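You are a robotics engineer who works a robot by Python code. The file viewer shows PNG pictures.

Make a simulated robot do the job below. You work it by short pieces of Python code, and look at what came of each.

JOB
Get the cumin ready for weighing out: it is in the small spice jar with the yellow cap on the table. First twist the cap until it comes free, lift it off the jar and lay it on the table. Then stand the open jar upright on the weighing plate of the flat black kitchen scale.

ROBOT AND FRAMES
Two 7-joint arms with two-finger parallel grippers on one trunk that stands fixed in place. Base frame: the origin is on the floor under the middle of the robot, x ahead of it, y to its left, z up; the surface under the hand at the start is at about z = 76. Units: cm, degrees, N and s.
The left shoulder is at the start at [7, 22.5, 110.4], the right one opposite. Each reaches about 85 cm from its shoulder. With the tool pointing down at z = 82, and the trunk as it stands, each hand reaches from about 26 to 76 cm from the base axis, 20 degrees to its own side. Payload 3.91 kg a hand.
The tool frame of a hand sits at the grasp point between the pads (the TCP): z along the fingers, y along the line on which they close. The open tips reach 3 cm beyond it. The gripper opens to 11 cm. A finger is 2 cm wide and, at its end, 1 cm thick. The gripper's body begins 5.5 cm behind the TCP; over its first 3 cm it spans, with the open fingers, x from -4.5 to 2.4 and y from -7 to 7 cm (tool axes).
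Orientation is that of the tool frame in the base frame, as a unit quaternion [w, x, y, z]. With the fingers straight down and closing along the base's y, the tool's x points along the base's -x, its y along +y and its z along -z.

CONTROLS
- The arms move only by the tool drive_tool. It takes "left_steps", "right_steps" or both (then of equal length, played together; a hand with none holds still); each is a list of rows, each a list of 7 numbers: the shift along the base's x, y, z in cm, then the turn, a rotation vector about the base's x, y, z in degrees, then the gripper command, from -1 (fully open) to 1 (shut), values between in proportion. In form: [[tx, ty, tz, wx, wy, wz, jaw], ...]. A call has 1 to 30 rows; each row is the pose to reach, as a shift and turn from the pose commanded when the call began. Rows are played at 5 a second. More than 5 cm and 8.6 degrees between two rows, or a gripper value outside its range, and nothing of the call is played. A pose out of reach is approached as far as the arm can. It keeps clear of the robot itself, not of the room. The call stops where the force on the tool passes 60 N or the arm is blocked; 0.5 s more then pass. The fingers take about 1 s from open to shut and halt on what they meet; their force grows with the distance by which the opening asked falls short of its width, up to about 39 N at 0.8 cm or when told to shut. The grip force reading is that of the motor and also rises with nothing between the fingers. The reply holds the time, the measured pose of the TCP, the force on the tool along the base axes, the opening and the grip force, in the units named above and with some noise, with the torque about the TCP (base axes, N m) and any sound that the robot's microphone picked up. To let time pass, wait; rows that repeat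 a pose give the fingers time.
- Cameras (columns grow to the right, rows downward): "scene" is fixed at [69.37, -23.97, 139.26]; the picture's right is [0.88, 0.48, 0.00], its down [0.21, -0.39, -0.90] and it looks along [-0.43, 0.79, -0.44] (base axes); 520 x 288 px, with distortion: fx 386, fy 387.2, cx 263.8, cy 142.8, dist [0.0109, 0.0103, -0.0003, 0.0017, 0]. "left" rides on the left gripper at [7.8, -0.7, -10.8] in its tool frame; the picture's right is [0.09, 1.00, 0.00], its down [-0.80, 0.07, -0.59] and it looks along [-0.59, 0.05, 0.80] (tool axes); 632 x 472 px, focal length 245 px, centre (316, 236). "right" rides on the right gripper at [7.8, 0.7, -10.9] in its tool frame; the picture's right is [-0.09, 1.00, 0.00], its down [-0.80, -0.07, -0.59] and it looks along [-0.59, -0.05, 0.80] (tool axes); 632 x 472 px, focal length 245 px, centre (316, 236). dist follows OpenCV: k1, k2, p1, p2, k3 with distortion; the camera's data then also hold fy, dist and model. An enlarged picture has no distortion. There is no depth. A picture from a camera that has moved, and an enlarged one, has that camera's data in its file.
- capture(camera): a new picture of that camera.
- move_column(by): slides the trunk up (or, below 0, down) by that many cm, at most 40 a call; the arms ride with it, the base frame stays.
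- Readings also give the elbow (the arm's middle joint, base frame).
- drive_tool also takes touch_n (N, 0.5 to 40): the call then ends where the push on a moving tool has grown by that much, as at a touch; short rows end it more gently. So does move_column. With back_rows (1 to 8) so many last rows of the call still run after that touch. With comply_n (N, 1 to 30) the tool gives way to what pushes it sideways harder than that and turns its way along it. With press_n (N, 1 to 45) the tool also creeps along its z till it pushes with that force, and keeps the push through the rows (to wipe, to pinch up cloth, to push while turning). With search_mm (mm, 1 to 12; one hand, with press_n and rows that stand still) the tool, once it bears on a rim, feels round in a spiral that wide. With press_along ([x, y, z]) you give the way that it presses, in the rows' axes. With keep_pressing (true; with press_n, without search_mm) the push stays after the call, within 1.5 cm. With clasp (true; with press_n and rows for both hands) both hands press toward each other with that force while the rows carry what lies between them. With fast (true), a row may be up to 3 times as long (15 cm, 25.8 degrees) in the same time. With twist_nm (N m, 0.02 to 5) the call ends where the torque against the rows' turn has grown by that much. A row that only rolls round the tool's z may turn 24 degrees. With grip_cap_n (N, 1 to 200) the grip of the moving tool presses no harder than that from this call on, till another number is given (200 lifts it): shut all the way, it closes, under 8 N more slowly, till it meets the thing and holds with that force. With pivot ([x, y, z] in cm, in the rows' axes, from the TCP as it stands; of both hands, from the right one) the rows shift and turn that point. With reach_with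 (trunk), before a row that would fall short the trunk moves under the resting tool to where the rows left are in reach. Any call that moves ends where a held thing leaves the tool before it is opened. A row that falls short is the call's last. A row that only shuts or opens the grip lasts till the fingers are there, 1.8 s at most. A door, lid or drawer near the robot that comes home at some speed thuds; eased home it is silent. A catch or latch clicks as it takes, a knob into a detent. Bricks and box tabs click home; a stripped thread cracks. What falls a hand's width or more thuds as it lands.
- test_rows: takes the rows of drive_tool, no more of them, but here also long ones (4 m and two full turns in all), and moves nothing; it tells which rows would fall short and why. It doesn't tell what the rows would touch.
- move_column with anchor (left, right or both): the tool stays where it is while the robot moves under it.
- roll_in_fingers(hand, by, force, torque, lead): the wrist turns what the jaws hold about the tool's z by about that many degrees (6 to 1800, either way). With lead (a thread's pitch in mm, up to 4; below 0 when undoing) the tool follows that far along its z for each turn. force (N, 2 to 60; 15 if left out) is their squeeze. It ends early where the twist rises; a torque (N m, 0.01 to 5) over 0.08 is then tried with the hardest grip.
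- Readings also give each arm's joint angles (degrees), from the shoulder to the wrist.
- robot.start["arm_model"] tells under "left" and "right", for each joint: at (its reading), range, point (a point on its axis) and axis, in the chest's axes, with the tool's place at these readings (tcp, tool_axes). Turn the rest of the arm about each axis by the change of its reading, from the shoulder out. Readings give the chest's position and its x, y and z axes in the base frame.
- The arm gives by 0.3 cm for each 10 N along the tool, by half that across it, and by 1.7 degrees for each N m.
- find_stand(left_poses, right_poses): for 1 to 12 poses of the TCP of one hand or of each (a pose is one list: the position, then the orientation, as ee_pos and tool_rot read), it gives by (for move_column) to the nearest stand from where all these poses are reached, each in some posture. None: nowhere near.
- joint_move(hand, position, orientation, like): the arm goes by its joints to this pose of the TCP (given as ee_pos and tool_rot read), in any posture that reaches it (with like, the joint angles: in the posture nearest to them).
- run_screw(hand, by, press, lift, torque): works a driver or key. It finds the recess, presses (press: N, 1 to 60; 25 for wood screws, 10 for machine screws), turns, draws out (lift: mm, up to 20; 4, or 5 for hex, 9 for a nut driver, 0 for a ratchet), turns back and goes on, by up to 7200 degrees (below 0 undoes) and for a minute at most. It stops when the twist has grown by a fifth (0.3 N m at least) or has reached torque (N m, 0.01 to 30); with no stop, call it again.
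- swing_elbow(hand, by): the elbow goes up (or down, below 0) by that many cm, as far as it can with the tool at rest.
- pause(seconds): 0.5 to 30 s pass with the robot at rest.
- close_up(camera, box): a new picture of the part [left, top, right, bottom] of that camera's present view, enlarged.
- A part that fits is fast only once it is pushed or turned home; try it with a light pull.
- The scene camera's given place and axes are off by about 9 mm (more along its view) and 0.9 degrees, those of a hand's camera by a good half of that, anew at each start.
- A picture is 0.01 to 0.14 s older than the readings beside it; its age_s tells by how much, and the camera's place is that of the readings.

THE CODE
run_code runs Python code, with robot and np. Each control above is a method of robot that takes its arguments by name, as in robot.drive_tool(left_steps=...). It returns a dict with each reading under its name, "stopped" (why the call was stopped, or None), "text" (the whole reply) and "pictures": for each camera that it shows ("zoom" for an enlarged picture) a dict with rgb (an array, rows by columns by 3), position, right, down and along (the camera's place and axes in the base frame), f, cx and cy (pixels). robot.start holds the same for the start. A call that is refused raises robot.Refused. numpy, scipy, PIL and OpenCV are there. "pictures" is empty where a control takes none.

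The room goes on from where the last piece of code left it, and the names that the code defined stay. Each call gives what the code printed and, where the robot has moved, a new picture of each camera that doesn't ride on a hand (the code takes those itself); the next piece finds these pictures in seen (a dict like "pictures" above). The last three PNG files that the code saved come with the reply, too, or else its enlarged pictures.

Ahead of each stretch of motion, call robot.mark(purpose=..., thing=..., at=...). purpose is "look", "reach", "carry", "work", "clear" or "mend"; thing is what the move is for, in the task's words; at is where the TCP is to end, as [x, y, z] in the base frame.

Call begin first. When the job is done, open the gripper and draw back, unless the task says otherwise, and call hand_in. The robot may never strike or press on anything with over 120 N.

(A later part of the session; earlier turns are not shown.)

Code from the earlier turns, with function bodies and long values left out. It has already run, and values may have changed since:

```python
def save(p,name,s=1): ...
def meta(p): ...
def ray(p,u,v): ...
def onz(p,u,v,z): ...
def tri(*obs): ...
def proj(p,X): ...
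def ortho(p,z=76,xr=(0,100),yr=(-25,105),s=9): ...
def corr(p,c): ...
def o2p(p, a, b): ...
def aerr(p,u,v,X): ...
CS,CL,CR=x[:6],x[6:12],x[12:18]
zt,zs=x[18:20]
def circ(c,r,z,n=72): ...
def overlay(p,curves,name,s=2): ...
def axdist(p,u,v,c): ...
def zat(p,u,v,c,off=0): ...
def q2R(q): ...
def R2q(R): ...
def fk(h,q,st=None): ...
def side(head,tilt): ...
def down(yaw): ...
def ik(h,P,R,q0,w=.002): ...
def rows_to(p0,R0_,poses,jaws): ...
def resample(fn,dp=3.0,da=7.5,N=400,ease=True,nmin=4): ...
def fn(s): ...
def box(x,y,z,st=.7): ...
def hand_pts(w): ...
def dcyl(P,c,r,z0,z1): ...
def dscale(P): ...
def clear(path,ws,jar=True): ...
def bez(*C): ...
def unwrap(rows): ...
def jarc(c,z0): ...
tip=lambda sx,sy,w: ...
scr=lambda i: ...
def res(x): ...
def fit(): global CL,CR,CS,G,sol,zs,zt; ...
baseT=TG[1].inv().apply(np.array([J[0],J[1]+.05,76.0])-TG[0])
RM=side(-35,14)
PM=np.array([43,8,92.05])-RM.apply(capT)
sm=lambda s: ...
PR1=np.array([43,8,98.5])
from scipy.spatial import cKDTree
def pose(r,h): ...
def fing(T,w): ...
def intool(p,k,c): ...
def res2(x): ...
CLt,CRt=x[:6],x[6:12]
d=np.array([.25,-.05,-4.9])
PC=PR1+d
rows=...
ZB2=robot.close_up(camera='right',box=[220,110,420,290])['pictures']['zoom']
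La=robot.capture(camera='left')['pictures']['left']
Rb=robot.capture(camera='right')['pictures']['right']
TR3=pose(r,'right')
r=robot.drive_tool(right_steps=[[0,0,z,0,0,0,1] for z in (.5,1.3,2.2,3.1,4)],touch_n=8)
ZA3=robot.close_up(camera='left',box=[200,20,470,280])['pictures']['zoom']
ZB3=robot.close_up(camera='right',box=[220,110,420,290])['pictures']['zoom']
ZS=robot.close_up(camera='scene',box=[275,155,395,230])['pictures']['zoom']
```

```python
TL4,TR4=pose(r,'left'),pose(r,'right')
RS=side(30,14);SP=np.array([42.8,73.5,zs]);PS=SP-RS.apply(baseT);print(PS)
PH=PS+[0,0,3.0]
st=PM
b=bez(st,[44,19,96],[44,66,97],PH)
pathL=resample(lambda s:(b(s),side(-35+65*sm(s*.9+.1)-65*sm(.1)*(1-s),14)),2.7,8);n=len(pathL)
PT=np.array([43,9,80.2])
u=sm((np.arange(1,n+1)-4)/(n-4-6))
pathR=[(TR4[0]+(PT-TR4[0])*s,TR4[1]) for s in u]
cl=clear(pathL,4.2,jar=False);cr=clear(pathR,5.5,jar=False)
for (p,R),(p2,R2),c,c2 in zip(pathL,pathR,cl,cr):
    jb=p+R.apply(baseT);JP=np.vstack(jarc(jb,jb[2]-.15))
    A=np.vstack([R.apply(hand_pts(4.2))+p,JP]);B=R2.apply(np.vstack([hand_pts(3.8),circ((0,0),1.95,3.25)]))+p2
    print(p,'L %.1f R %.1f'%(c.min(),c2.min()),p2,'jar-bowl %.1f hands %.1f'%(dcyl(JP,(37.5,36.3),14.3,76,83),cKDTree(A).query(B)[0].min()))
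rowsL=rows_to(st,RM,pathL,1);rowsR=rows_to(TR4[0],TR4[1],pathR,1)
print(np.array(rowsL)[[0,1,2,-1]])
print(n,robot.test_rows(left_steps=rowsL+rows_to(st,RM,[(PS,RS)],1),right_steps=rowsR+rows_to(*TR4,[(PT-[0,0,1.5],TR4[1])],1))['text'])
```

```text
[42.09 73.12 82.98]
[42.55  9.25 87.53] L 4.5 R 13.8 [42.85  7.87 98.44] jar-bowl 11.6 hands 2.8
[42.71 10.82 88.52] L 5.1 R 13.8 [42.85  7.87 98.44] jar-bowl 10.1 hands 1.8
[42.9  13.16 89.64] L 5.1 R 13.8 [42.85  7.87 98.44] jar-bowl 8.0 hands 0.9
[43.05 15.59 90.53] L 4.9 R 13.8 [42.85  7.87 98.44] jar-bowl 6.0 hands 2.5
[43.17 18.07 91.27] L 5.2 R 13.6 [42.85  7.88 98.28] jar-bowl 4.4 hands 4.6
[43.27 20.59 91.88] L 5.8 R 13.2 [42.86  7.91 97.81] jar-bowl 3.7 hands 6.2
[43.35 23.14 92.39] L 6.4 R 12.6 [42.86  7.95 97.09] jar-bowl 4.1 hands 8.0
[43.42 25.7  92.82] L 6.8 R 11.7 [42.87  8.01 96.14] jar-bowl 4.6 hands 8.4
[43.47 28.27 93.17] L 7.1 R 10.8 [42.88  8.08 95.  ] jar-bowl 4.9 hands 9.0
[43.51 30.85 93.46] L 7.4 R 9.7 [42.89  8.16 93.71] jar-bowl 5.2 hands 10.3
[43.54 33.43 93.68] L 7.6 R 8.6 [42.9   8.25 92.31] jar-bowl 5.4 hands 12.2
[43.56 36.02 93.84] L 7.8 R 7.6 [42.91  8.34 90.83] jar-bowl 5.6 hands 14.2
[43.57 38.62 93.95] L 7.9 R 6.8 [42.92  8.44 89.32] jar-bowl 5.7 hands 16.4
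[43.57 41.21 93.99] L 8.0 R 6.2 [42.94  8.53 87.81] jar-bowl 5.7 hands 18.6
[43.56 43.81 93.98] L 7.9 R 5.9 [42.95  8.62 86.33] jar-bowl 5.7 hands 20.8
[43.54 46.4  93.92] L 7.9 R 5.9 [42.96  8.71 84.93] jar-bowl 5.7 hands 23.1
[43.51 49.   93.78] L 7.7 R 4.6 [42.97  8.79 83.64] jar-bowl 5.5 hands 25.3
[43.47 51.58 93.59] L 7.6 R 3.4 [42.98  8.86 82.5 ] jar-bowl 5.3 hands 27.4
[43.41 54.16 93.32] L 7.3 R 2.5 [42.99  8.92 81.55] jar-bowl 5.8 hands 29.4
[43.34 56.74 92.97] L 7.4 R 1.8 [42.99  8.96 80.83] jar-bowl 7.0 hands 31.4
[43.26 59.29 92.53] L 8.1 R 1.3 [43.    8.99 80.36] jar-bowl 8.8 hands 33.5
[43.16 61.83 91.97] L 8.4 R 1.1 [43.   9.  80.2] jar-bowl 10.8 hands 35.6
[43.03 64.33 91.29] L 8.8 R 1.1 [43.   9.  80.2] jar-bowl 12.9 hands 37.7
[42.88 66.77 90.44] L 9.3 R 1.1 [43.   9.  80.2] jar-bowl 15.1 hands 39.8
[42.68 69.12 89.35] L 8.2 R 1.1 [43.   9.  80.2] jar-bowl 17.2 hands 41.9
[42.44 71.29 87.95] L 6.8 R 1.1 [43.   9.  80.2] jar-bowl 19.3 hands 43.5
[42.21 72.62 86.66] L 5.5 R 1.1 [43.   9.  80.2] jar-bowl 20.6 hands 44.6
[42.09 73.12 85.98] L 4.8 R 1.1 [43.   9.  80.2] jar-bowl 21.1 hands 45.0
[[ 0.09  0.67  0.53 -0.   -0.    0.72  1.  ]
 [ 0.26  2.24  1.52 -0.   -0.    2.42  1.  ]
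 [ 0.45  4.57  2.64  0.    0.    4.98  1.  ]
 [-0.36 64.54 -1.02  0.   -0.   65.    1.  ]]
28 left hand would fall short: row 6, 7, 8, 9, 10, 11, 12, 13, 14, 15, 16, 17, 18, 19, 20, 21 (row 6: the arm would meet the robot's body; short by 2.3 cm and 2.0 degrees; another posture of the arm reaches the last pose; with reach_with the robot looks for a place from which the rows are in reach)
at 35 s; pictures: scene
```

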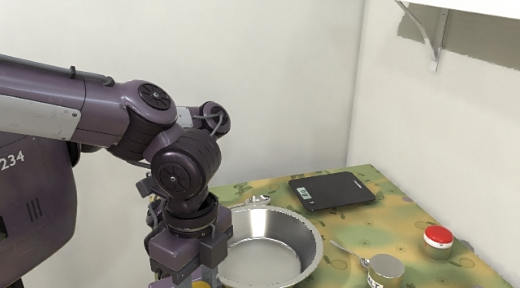

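```python
b=bez(st,[45,17,87.5],[51.5,19,100],[51,68,96],PH)
pathL=resample(lambda s:(b(s),side(-35+65*sm((b(s)[1]-st[1])/(PH[1]-st[1])),14)),2.8,8);n=len(pathL)
u=sm((np.arange(1,n+1)-4)/(n-4-3))
pathR=[(TR4[0]+(PT-TR4[0])*s,TR4[1]) for s in u]
cl=clear(pathL,4.2,jar=False);cr=clear(pathR,5.5,jar=False)
for (p,R),(p2,R2),c,c2 in zip(pathL,pathR,cl,cr):
    jb=p+R.apply(baseT);JP=np.vstack(jarc(jb,jb[2]-.15))
    A=np.vstack([R.apply(hand_pts(4.2))+p,JP]);B=R2.apply(np.vstack([hand_pts(3.8),circ((0,0),1.95,3.25)]))+p2
    print(p,'L %.1f R %.1f'%(c.min(),c2.min()),p2,'jar-bowl %.1f hands %.1f'%(dcyl(JP,(37.5,36.3),14.3,76,83),cKDTree(A).query(B)[0].min()))
rowsL=rows_to(st,RM,pathL,1);rowsR=rows_to(TR4[0],TR4[1],pathR,1)
print(n,robot.test_rows(left_steps=rowsL+rows_to(st,RM,[(PS,RS)],1),right_steps=rowsR+rows_to(*TR4,[(PT-[0,0,1.5],TR4[1])],1))['text'])
```

```text
[42.74  9.45 87.1 ] L 4.1 R 13.8 [42.85  7.87 98.44] jar-bowl 11.5 hands 3.2
[43.45 11.25 87.61] L 4.1 R 13.8 [42.85  7.87 98.44] jar-bowl 9.9 hands 2.7
[44.46 13.62 88.65] L 3.7 R 13.8 [42.85  7.87 98.44] jar-bowl 7.9 hands 2.0
[45.37 15.99 89.77] L 4.0 R 13.8 [42.85  7.87 98.44] jar-bowl 6.2 hands 3.4
[46.16 18.45 90.81] L 4.8 R 13.7 [42.85  7.88 98.31] jar-bowl 4.8 hands 5.4
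[46.83 20.99 91.72] L 5.7 R 13.3 [42.85  7.9  97.93] jar-bowl 4.1 hands 6.5
[47.38 23.61 92.48] L 6.4 R 12.8 [42.86  7.94 97.33] jar-bowl 4.2 hands 8.0
[47.83 26.28 93.11] L 7.1 R 12.1 [42.87  7.99 96.54] jar-bowl 4.9 hands 8.4
[48.18 28.99 93.61] L 7.6 R 11.3 [42.87  8.05 95.59] jar-bowl 5.4 hands 9.6
[48.46 31.73 94.  ] L 8.0 R 10.4 [42.88  8.11 94.5 ] jar-bowl 5.7 hands 11.3
[48.66 34.49 94.28] L 8.2 R 9.4 [42.89  8.19 93.3 ] jar-bowl 6.0 hands 13.4
[48.8  37.26 94.46] L 8.4 R 8.4 [42.9   8.27 92.02] jar-bowl 6.2 hands 15.6
[48.87 40.04 94.54] L 8.5 R 7.5 [42.91  8.35 90.68] jar-bowl 6.3 hands 18.0
[48.88 42.82 94.54] L 8.5 R 6.8 [42.92  8.44 89.32] jar-bowl 6.3 hands 20.1
[48.82 45.6  94.45] L 8.4 R 6.2 [42.94  8.52 87.96] jar-bowl 6.2 hands 22.2
[48.71 48.38 94.28] L 8.2 R 5.9 [42.95  8.6  86.62] jar-bowl 6.1 hands 24.1
[48.53 51.14 94.03] L 8.0 R 5.9 [42.96  8.68 85.34] jar-bowl 6.3 hands 26.1
[48.29 53.89 93.68] L 7.7 R 5.1 [42.97  8.76 84.14] jar-bowl 7.2 hands 28.2
[47.98 56.62 93.25] L 7.8 R 4.0 [42.98  8.82 83.05] jar-bowl 8.6 hands 30.4
[47.59 59.32 92.71] L 8.2 R 3.0 [42.98  8.88 82.1 ] jar-bowl 10.2 hands 32.6
[47.1  61.98 92.07] L 8.8 R 2.3 [42.99  8.93 81.31] jar-bowl 12.1 hands 34.9
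[46.51 64.58 91.29] L 9.0 R 1.7 [43.    8.97 80.71] jar-bowl 14.1 hands 36.9
[45.78 67.1  90.36] L 9.2 R 1.3 [43.    8.99 80.33] jar-bowl 16.1 hands 39.0
[44.87 69.47 89.23] L 8.1 R 1.1 [43.   9.  80.2] jar-bowl 18.0 hands 41.0
[43.7  71.56 87.83] L 6.7 R 1.1 [43.   9.  80.2] jar-bowl 19.8 hands 43.1
[42.64 72.73 86.6 ] L 5.5 R 1.1 [43.   9.  80.2] jar-bowl 20.8 hands 44.5
[42.09 73.12 85.98] L 4.8 R 1.1 [43.   9.  80.2] jar-bowl 21.1 hands 45.0
27 every row is in reach
at 35 s; pictures: scene
```

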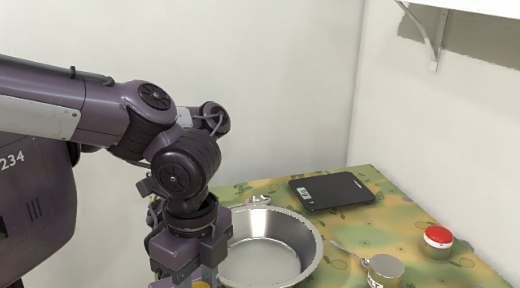

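```python
robot.mark(purpose='carry',thing='yellow cap',at=[43,9,79.25])
r=robot.drive_tool(left_steps=rowsL,right_steps=rowsR);print(r['text'])
if r['stopped'] is None:
    r=robot.drive_tool(right_steps=[[0,0,-z,0,0,0,1] for z in (.3,.55,.75,.95,1.15,1.35,1.55)],touch_n=3);print(r['text'])
La=robot.capture(camera='left')['pictures']['left'];overlay(corr(La,CL),[circ(SP,2.18,zs)],'la.png')
Rb=robot.capture(camera='right')['pictures']['right'];save(Rb,'rb.png',2)
TL5=pose(r,'left');jb=TL5[0]+TL5[1].apply(baseT);print(jb)
ZS=robot.close_up(camera='scene',box=[275,130,395,220])['pictures']['zoom'];overlay(corr(ZS,CS),jarc(jb,jb[2])[:2]+[circ(jb,1.7,jb[2]+10.1),circ(SP,2.18,zs)],'zs.png',3)
```

```text
clock: 41.0
left_ee_pos: [41.95, 72.9, 86.08]
left_tool_rot: [-0.157, 0.76, 0.204, 0.597]
left_wrist_force: [-0.1, -0.5, -0.6]
left_torque: [0.02, 0.01, -0.02]
left_grip_width: 4.12
left_grip_force: 36.8
left_joint angles: [46.0, 105.8, -98.1, 89.9, 33.6, -14.9, -74.3]
left_elbow: [2.12, 51.96, 114.63]
right_ee_pos: [43.0, 9.1, 80.15]
right_tool_rot: [0.0, 0.04, 0.999, -0.001]
right_wrist_force: [-0.2, -0.4, -0.3]
right_torque: [-0.02, 0.0, 0.0]
right_grip_width: 3.76
right_grip_force: 38.8
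right_joint angles: [121.9, -15.5, -133.1, 90.0, -37.2, 30.5, -157.2]
right_elbow: [31.84, -13.18, 124.32]
left joints allow a turn about the tool's z of: [100.0, -310.0]
right joints allow a turn about the tool's z of: [350.0, -10.0]
trunk travel left (down, up): [-59.9, 34.1]
chest position: [0.34, 0.34, 110.28]
chest axes: [[1.0, 0.0, -0.003], [0.0, 1.0, -0.0036], [0.003, 0.0036, 1.0]]
clock: 42.8
left_ee_pos: [41.98, 72.9, 86.1]
left_tool_rot: [-0.157, 0.76, 0.204, 0.597]
left_wrist_force: [0.4, -0.1, -1.4]
left_torque: [0.0, 0.02, 0.0]
left_grip_width: 4.12
left_grip_force: 37.1
left_joint angles: [46.0, 105.6, -98.1, 89.8, 33.7, -14.9, -74.3]
left_elbow: [2.36, 51.9, 114.51]
right_ee_pos: [43.07, 9.0, 79.1]
right_tool_rot: [0.0, 0.04, 0.999, -0.001]
right_wrist_force: [-0.4, -0.2, 0.5]
right_torque: [-0.01, -0.01, 0.0]
right_grip_width: 3.76
right_grip_force: 38.8
right_joint angles: [118.5, -14.7, -131.7, 88.7, -40.7, 28.3, -159.6]
right_elbow: [32.75, -13.48, 122.7]
right joints allow a turn about the tool's z of: [350.0, -10.0]
trunk travel left (down, up): [-59.9, 34.1]
chest position: [0.41, 0.45, 110.37]
chest axes: [[1.0, 0.0, -0.0031], [0.0, 1.0, -0.0035], [0.0031, 0.0035, 1.0]]
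stopped in row 7 (right hand): the force on the tool changed by as much as was asked; the commanded pose now lies on the row's line, as far along as the tool got
[42.72 73.26 80.85]
at 43 s; pictures: scene, la.png, rb.png, zs.png
```

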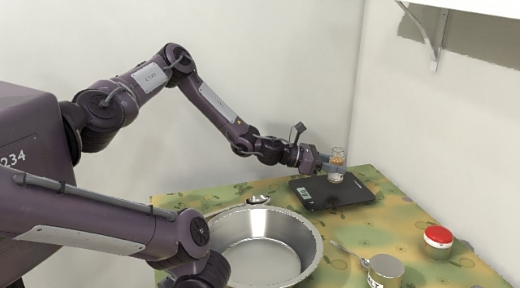

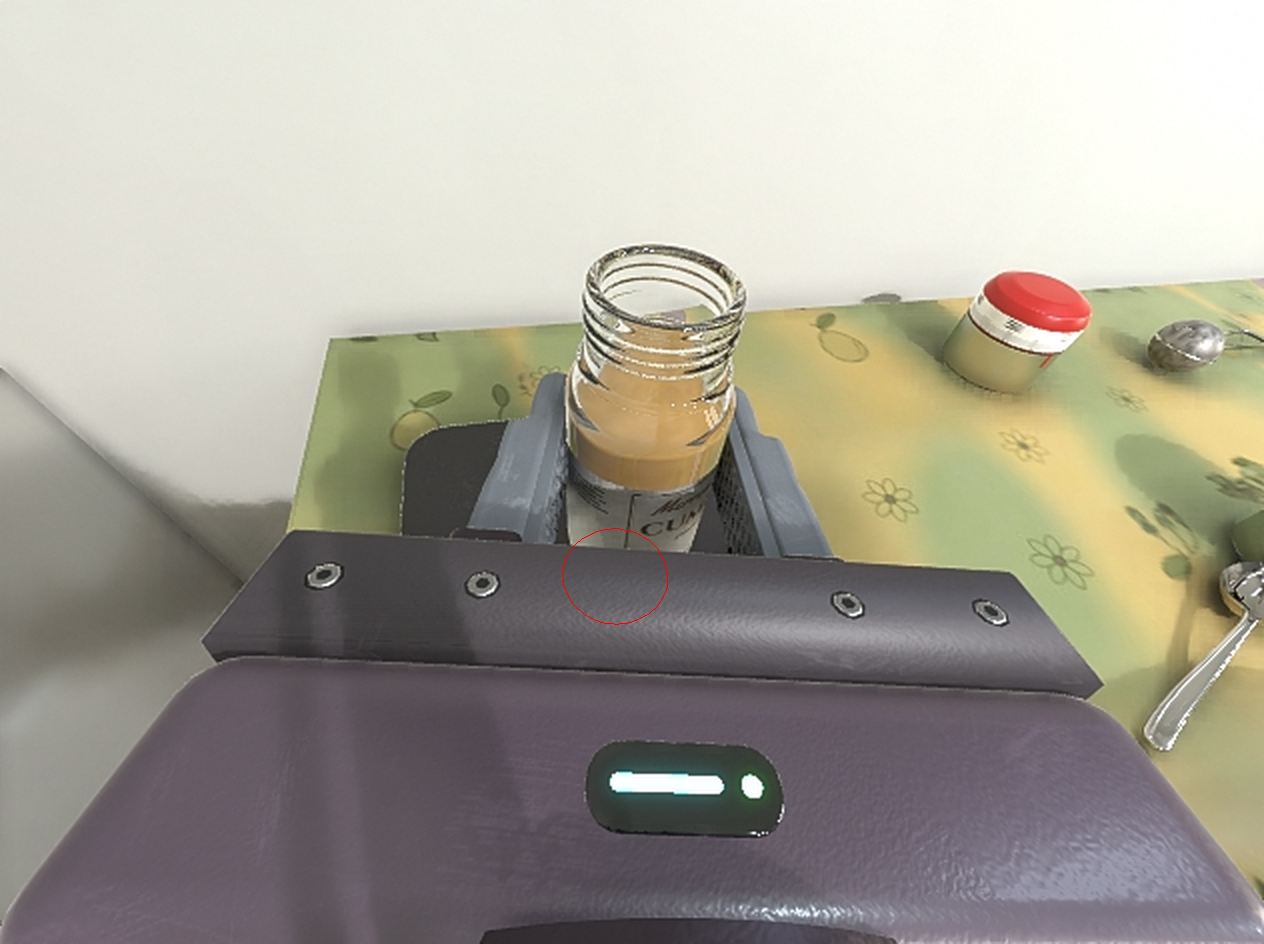

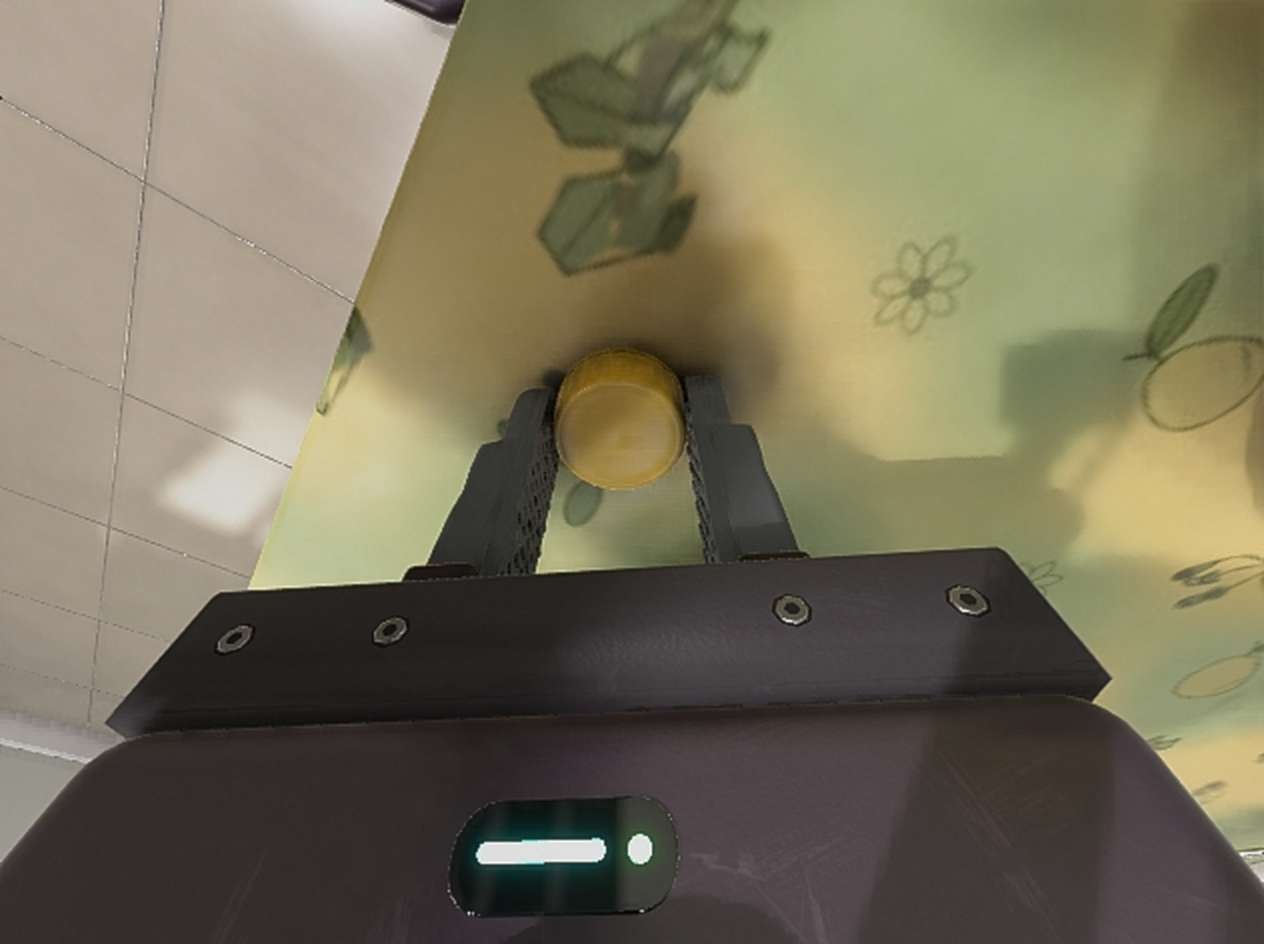

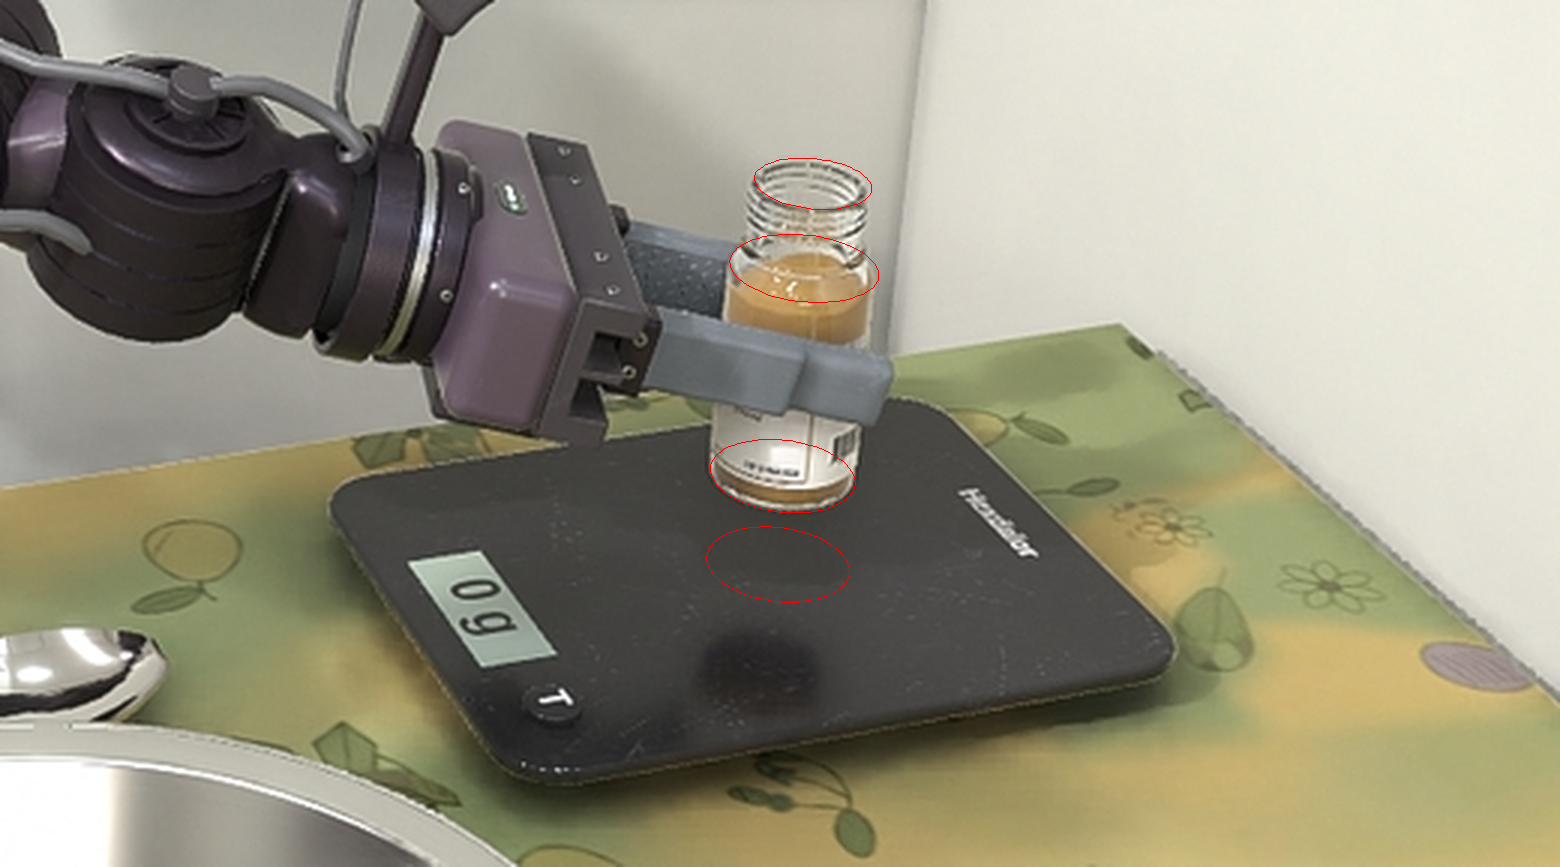

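```python
robot.mark(purpose='clear',thing='yellow cap',at=[41.5,5,93])
r=robot.drive_tool(right_steps=[[0,0,0,0,0,0,-.2],[0,0,.8,0,0,0,-.3],[0,0,3,0,0,0,-.5],[-.2,-.6,6,0,0,0,-.7],[-.7,-1.8,9.3,0,0,0,-.9],[-1.2,-3.2,11.9,0,0,0,-1],[-1.5,-4,13.9,0,0,0,-1]]);print(r['text'])
Rb=robot.capture(camera='right')['pictures']['right'];save(Rb,'rb.png',2)
if r['stopped'] is None:
    robot.mark(purpose='carry',thing='open jar onto the weighing plate of the kitchen scale',at=list(map(float,PS)))
    r=robot.drive_tool(left_steps=[[0,0,-z,0,0,0,1] for z in (.5,1,1.5,2,2.35,2.6,2.8,3,3.15,3.3,3.45,3.6,3.75,3.9)],touch_n=3);print(r['text'])
ZS=robot.close_up(camera='scene',box=[275,130,395,220])['pictures']['zoom'];save(ZS,'zs.png',3)
```

```text
clock: 45.1
left_ee_pos: [41.95, 72.9, 86.1]
left_tool_rot: [-0.157, 0.76, 0.205, 0.597]
left_wrist_force: [0.2, -0.3, -1.6]
left_torque: [0.01, -0.01, -0.02]
left_grip_width: 4.12
left_grip_force: 36.4
left_joint angles: [46.0, 105.6, -98.2, 89.7, 33.6, -14.9, -74.3]
left_elbow: [2.36, 51.9, 114.51]
right_ee_pos: [41.53, 5.1, 93.18]
right_tool_rot: [0.001, 0.039, 0.999, 0.001]
right_wrist_force: [-0.1, -0.2, 0.0]
right_torque: [0.01, -0.01, 0.0]
right_grip_width: 10.96
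right_grip_force: 0.1
right_joint angles: [137.5, -1.4, -123.1, 101.8, -46.4, 39.6, -160.7]
right_elbow: [28.16, -19.98, 131.88]
right joints allow a turn about the tool's z of: [340.0, -30.0]
trunk travel left (down, up): [-59.9, 34.1]
chest position: [0.36, 0.41, 110.38]
chest axes: [[1.0, 0.0, -0.0026], [0.0, 1.0, -0.0031], [0.0026, 0.0031, 1.0]]
clock: 47.9
left_ee_pos: [41.85, 72.86, 83.0]
left_tool_rot: [-0.158, 0.76, 0.205, 0.597]
left_wrist_force: [-0.6, 0.9, 1.4]
left_torque: [0.01, 0.07, -0.01]
left_grip_width: 4.12
left_grip_force: 36.9
left_joint angles: [44.2, 100.8, -101.1, 85.5, 38.0, -16.1, -73.4]
left_elbow: [4.55, 52.33, 112.78]
right_ee_pos: [41.54, 5.08, 93.15]
right_tool_rot: [0.0, 0.04, 0.999, 0.0]
right_wrist_force: [-0.2, -0.2, 0.1]
right_torque: [0.01, 0.03, -0.02]
right_grip_width: 10.96
right_grip_force: 0.0
right_joint angles: [137.5, -1.4, -123.2, 101.7, -46.4, 39.7, -160.7]
right_elbow: [27.84, -19.73, 131.72]
left joints allow a turn about the tool's z of: [100.0, -250.0]
trunk travel left (down, up): [-60.0, 34.0]
chest position: [0.27, 0.25, 110.29]
chest axes: [[1.0, 0.0001, -0.0026], [-0.0001, 1.0, -0.0029], [0.0026, 0.0029, 1.0]]
stopped in row 12 (left hand): the force on the tool changed by as much as was asked; the commanded pose now lies on the row's line, as far along as the tool got
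at 48 s; pictures: scene, rb.png, zs.png
```

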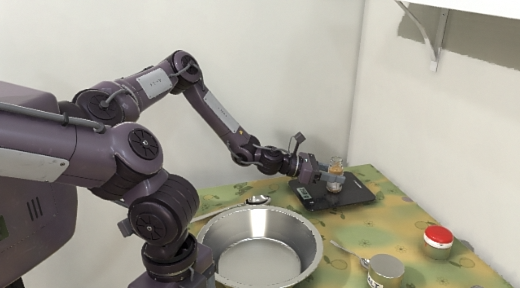

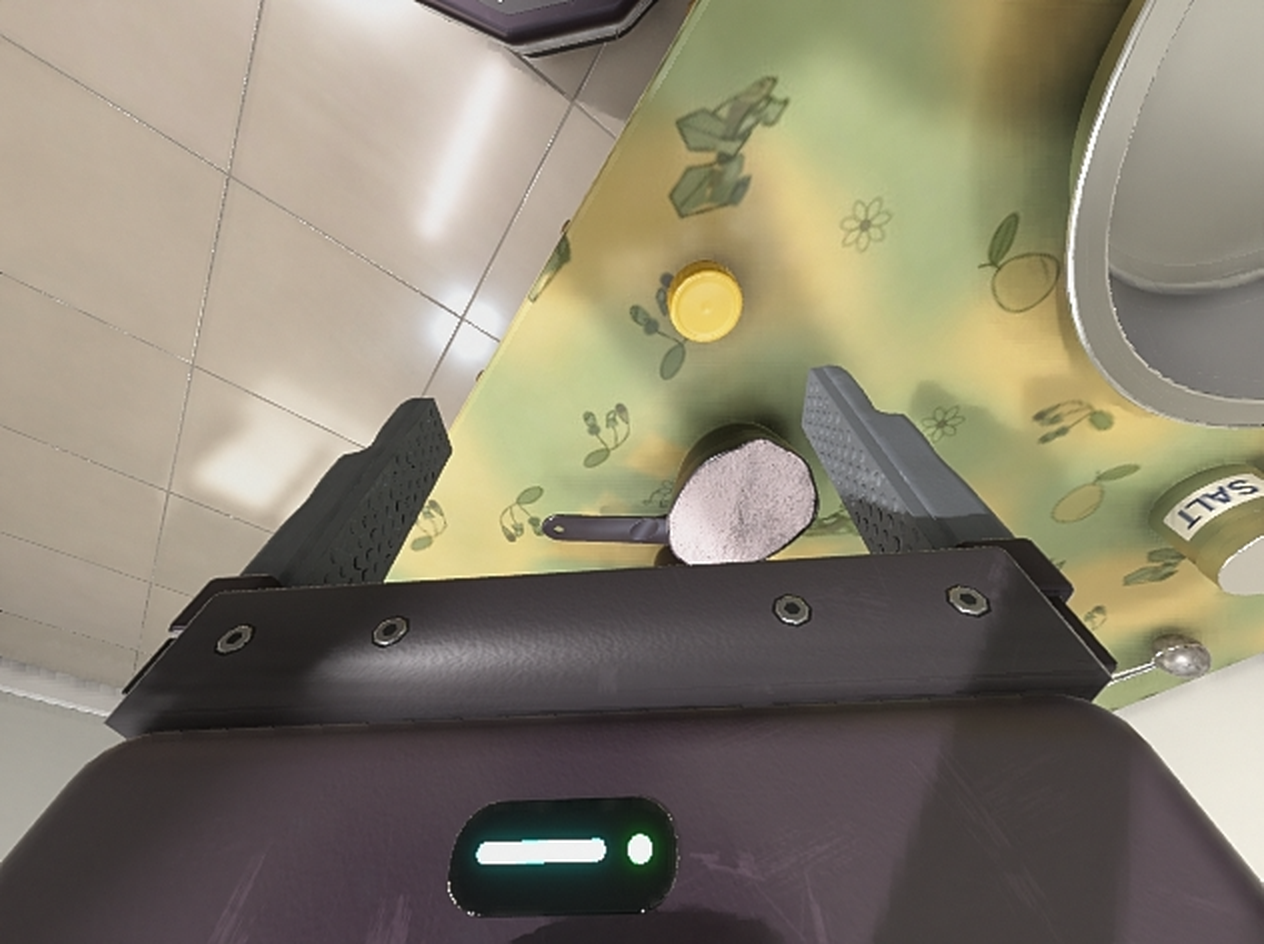

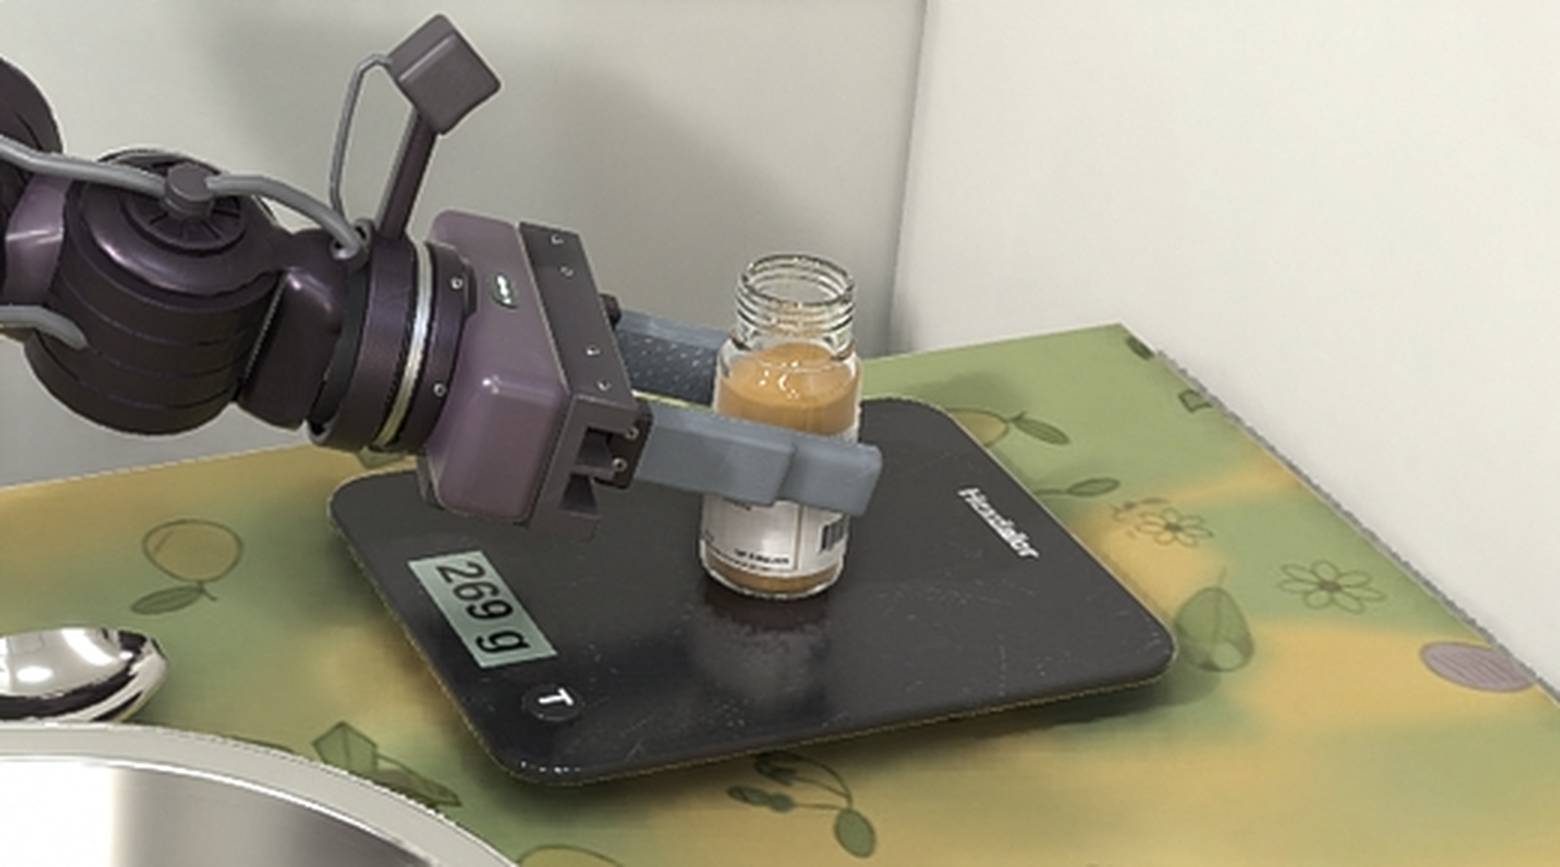

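```python
p0=np.array(r['left_ee_pos']);zS=RS.as_matrix()[:,2]
PE=p0-10*zS+[0,0,9]
b=bez(p0,p0-6*zS+[0,0,1.5],PE)
path=resample(lambda s:(b(s),RS),2.8,8)
rows=[[0,0,0,0,0,0,-.5]]+rows_to(p0,RS,path,np.maximum(-1,-.6-.15*np.arange(len(path))))
t=robot.test_rows(left_steps=rows)['text'];print(t)
if 'every row' in t:
    robot.mark(purpose='clear',thing='open jar',at=list(map(float,PE)))
    r=robot.drive_tool(left_steps=rows);print(r['text'])
ZS=robot.close_up(camera='scene',box=[275,130,395,220])['pictures']['zoom'];save(ZS,'zs.png',3)
save(robot.capture(camera='left')['pictures']['left'],'la.png',2);save(robot.capture(camera='right')['pictures']['right'],'rb.png',1.5)
```

```text
every row is in reach
clock: 50.5
left_ee_pos: [33.64, 68.11, 94.41]
left_tool_rot: [-0.158, 0.76, 0.206, 0.596]
left_wrist_force: [0.2, -0.7, -1.2]
left_torque: [0.01, -0.02, 0.01]
left_grip_width: 11.02
left_grip_force: 0.2
left_joint angles: [40.0, 129.6, -96.3, 113.5, 37.0, -14.1, -74.9]
left_elbow: [-4.56, 46.92, 123.65]
right_ee_pos: [41.56, 5.06, 93.17]
right_tool_rot: [0.0, 0.04, 0.999, 0.0]
right_wrist_force: [-0.2, -0.8, 0.2]
right_torque: [0.01, 0.03, -0.03]
right_grip_width: 10.96
right_grip_force: 0.0
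right_joint angles: [137.4, -1.5, -123.2, 101.6, -46.4, 39.8, -160.7]
right_elbow: [28.1, -20.25, 131.79]
left joints allow a turn about the tool's z of: [110.0, -280.0]
trunk travel left (down, up): [-60.0, 34.0]
chest position: [0.23, 0.21, 110.29]
chest axes: [[1.0, 0.0, -0.0022], [0.0, 1.0, -0.0025], [0.0022, 0.0025, 1.0]]
at 50 s; pictures: scene, zs.png, la.png, rb.png
```

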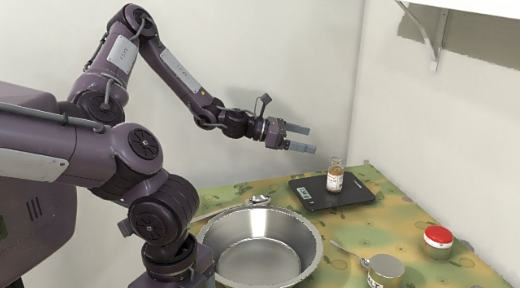

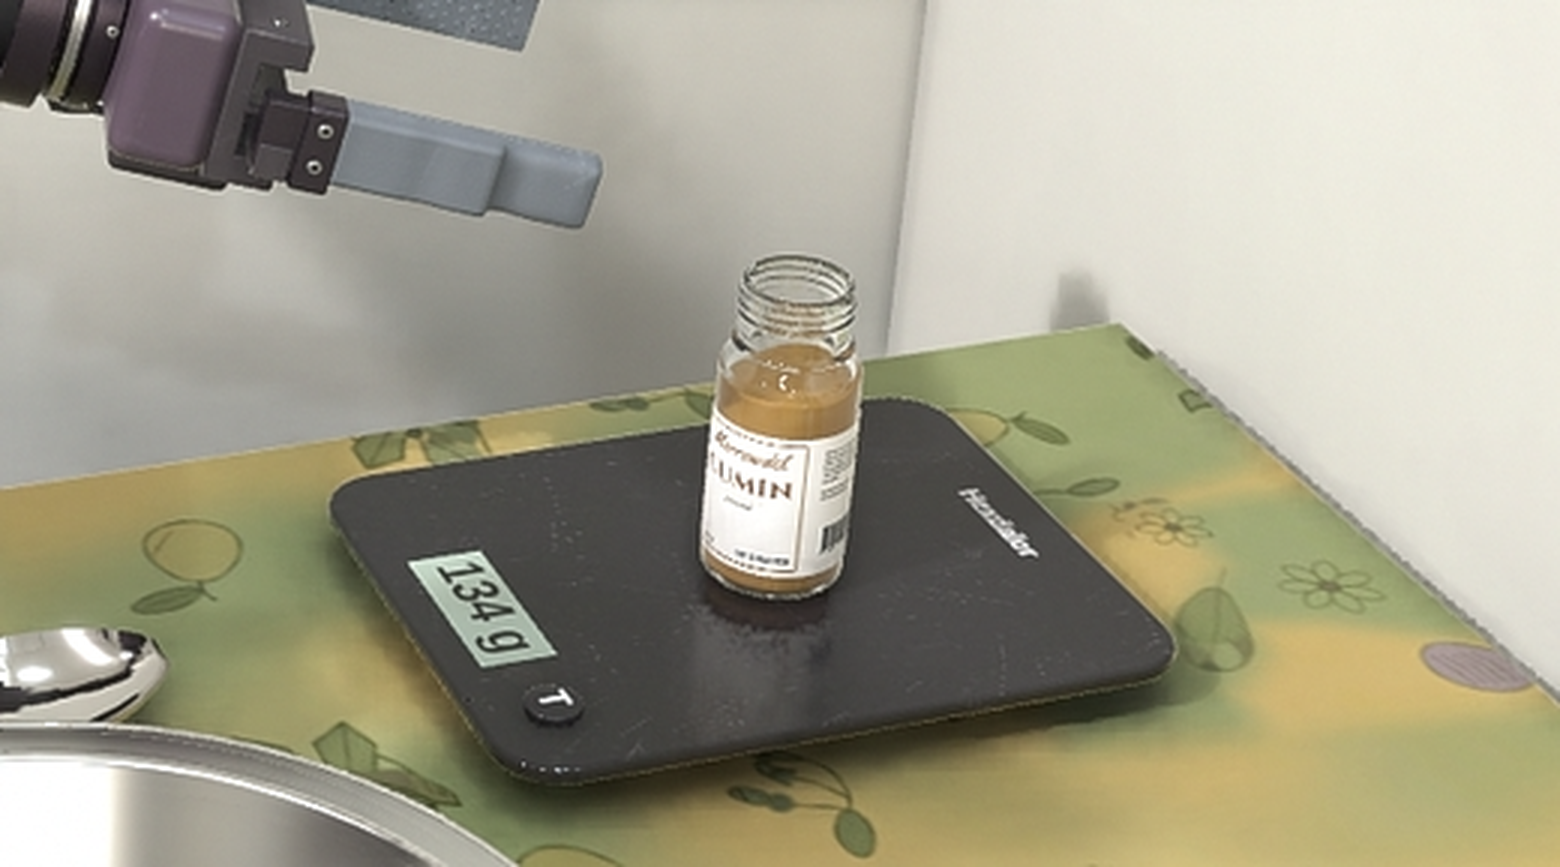

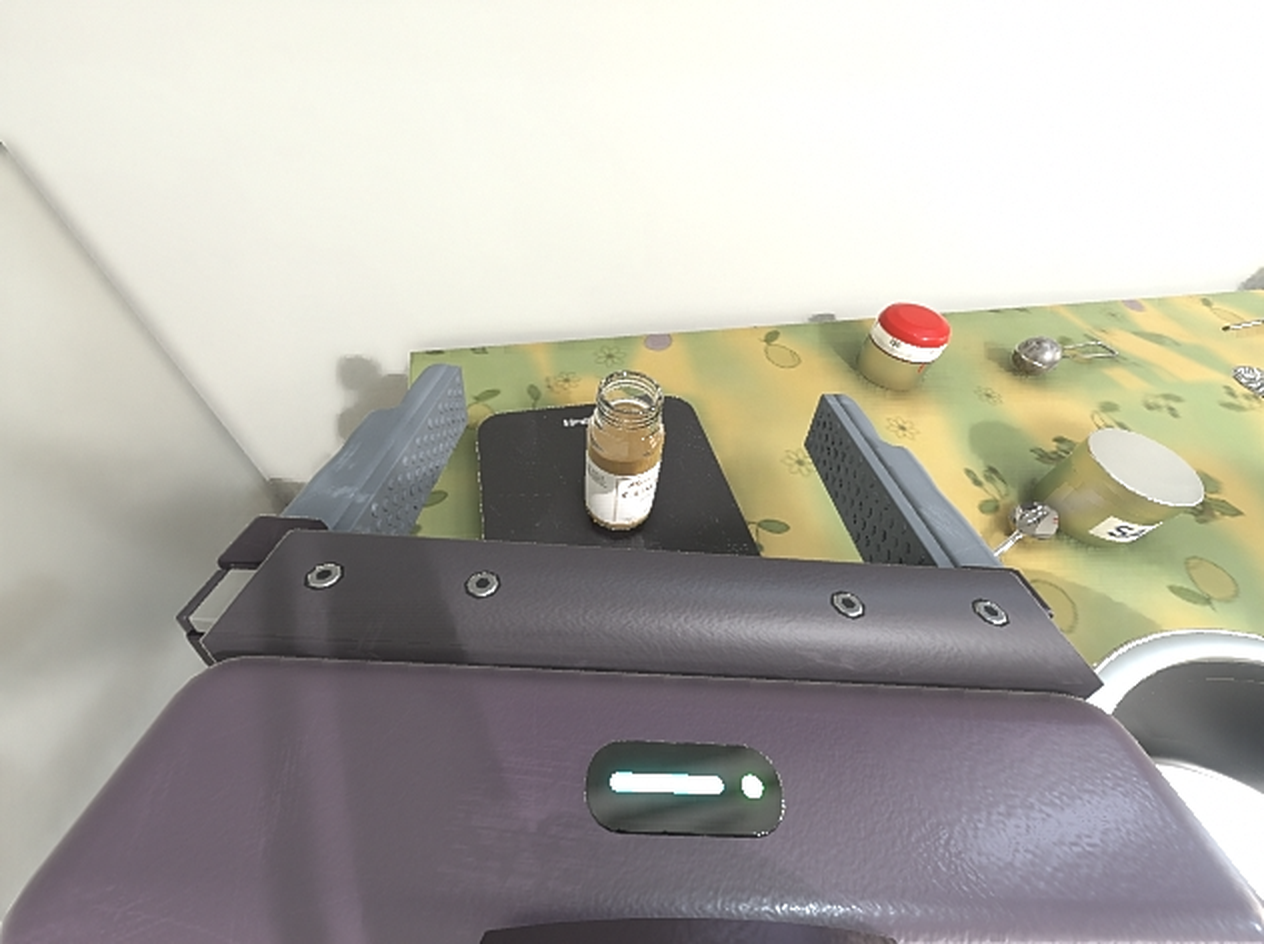

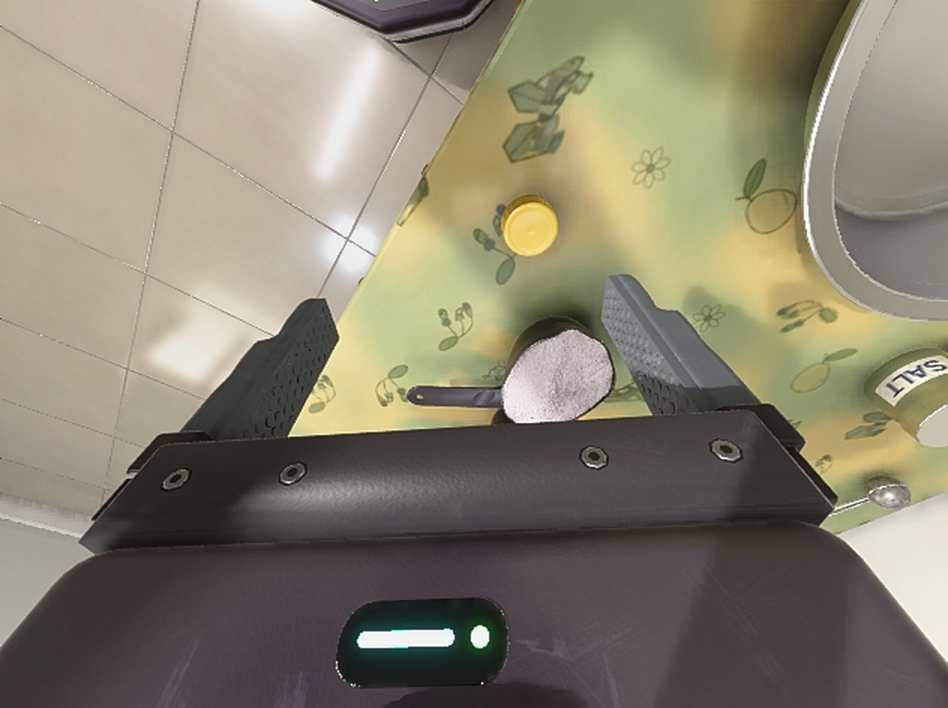

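Request:
hand_in()

```text
Handed in.
```

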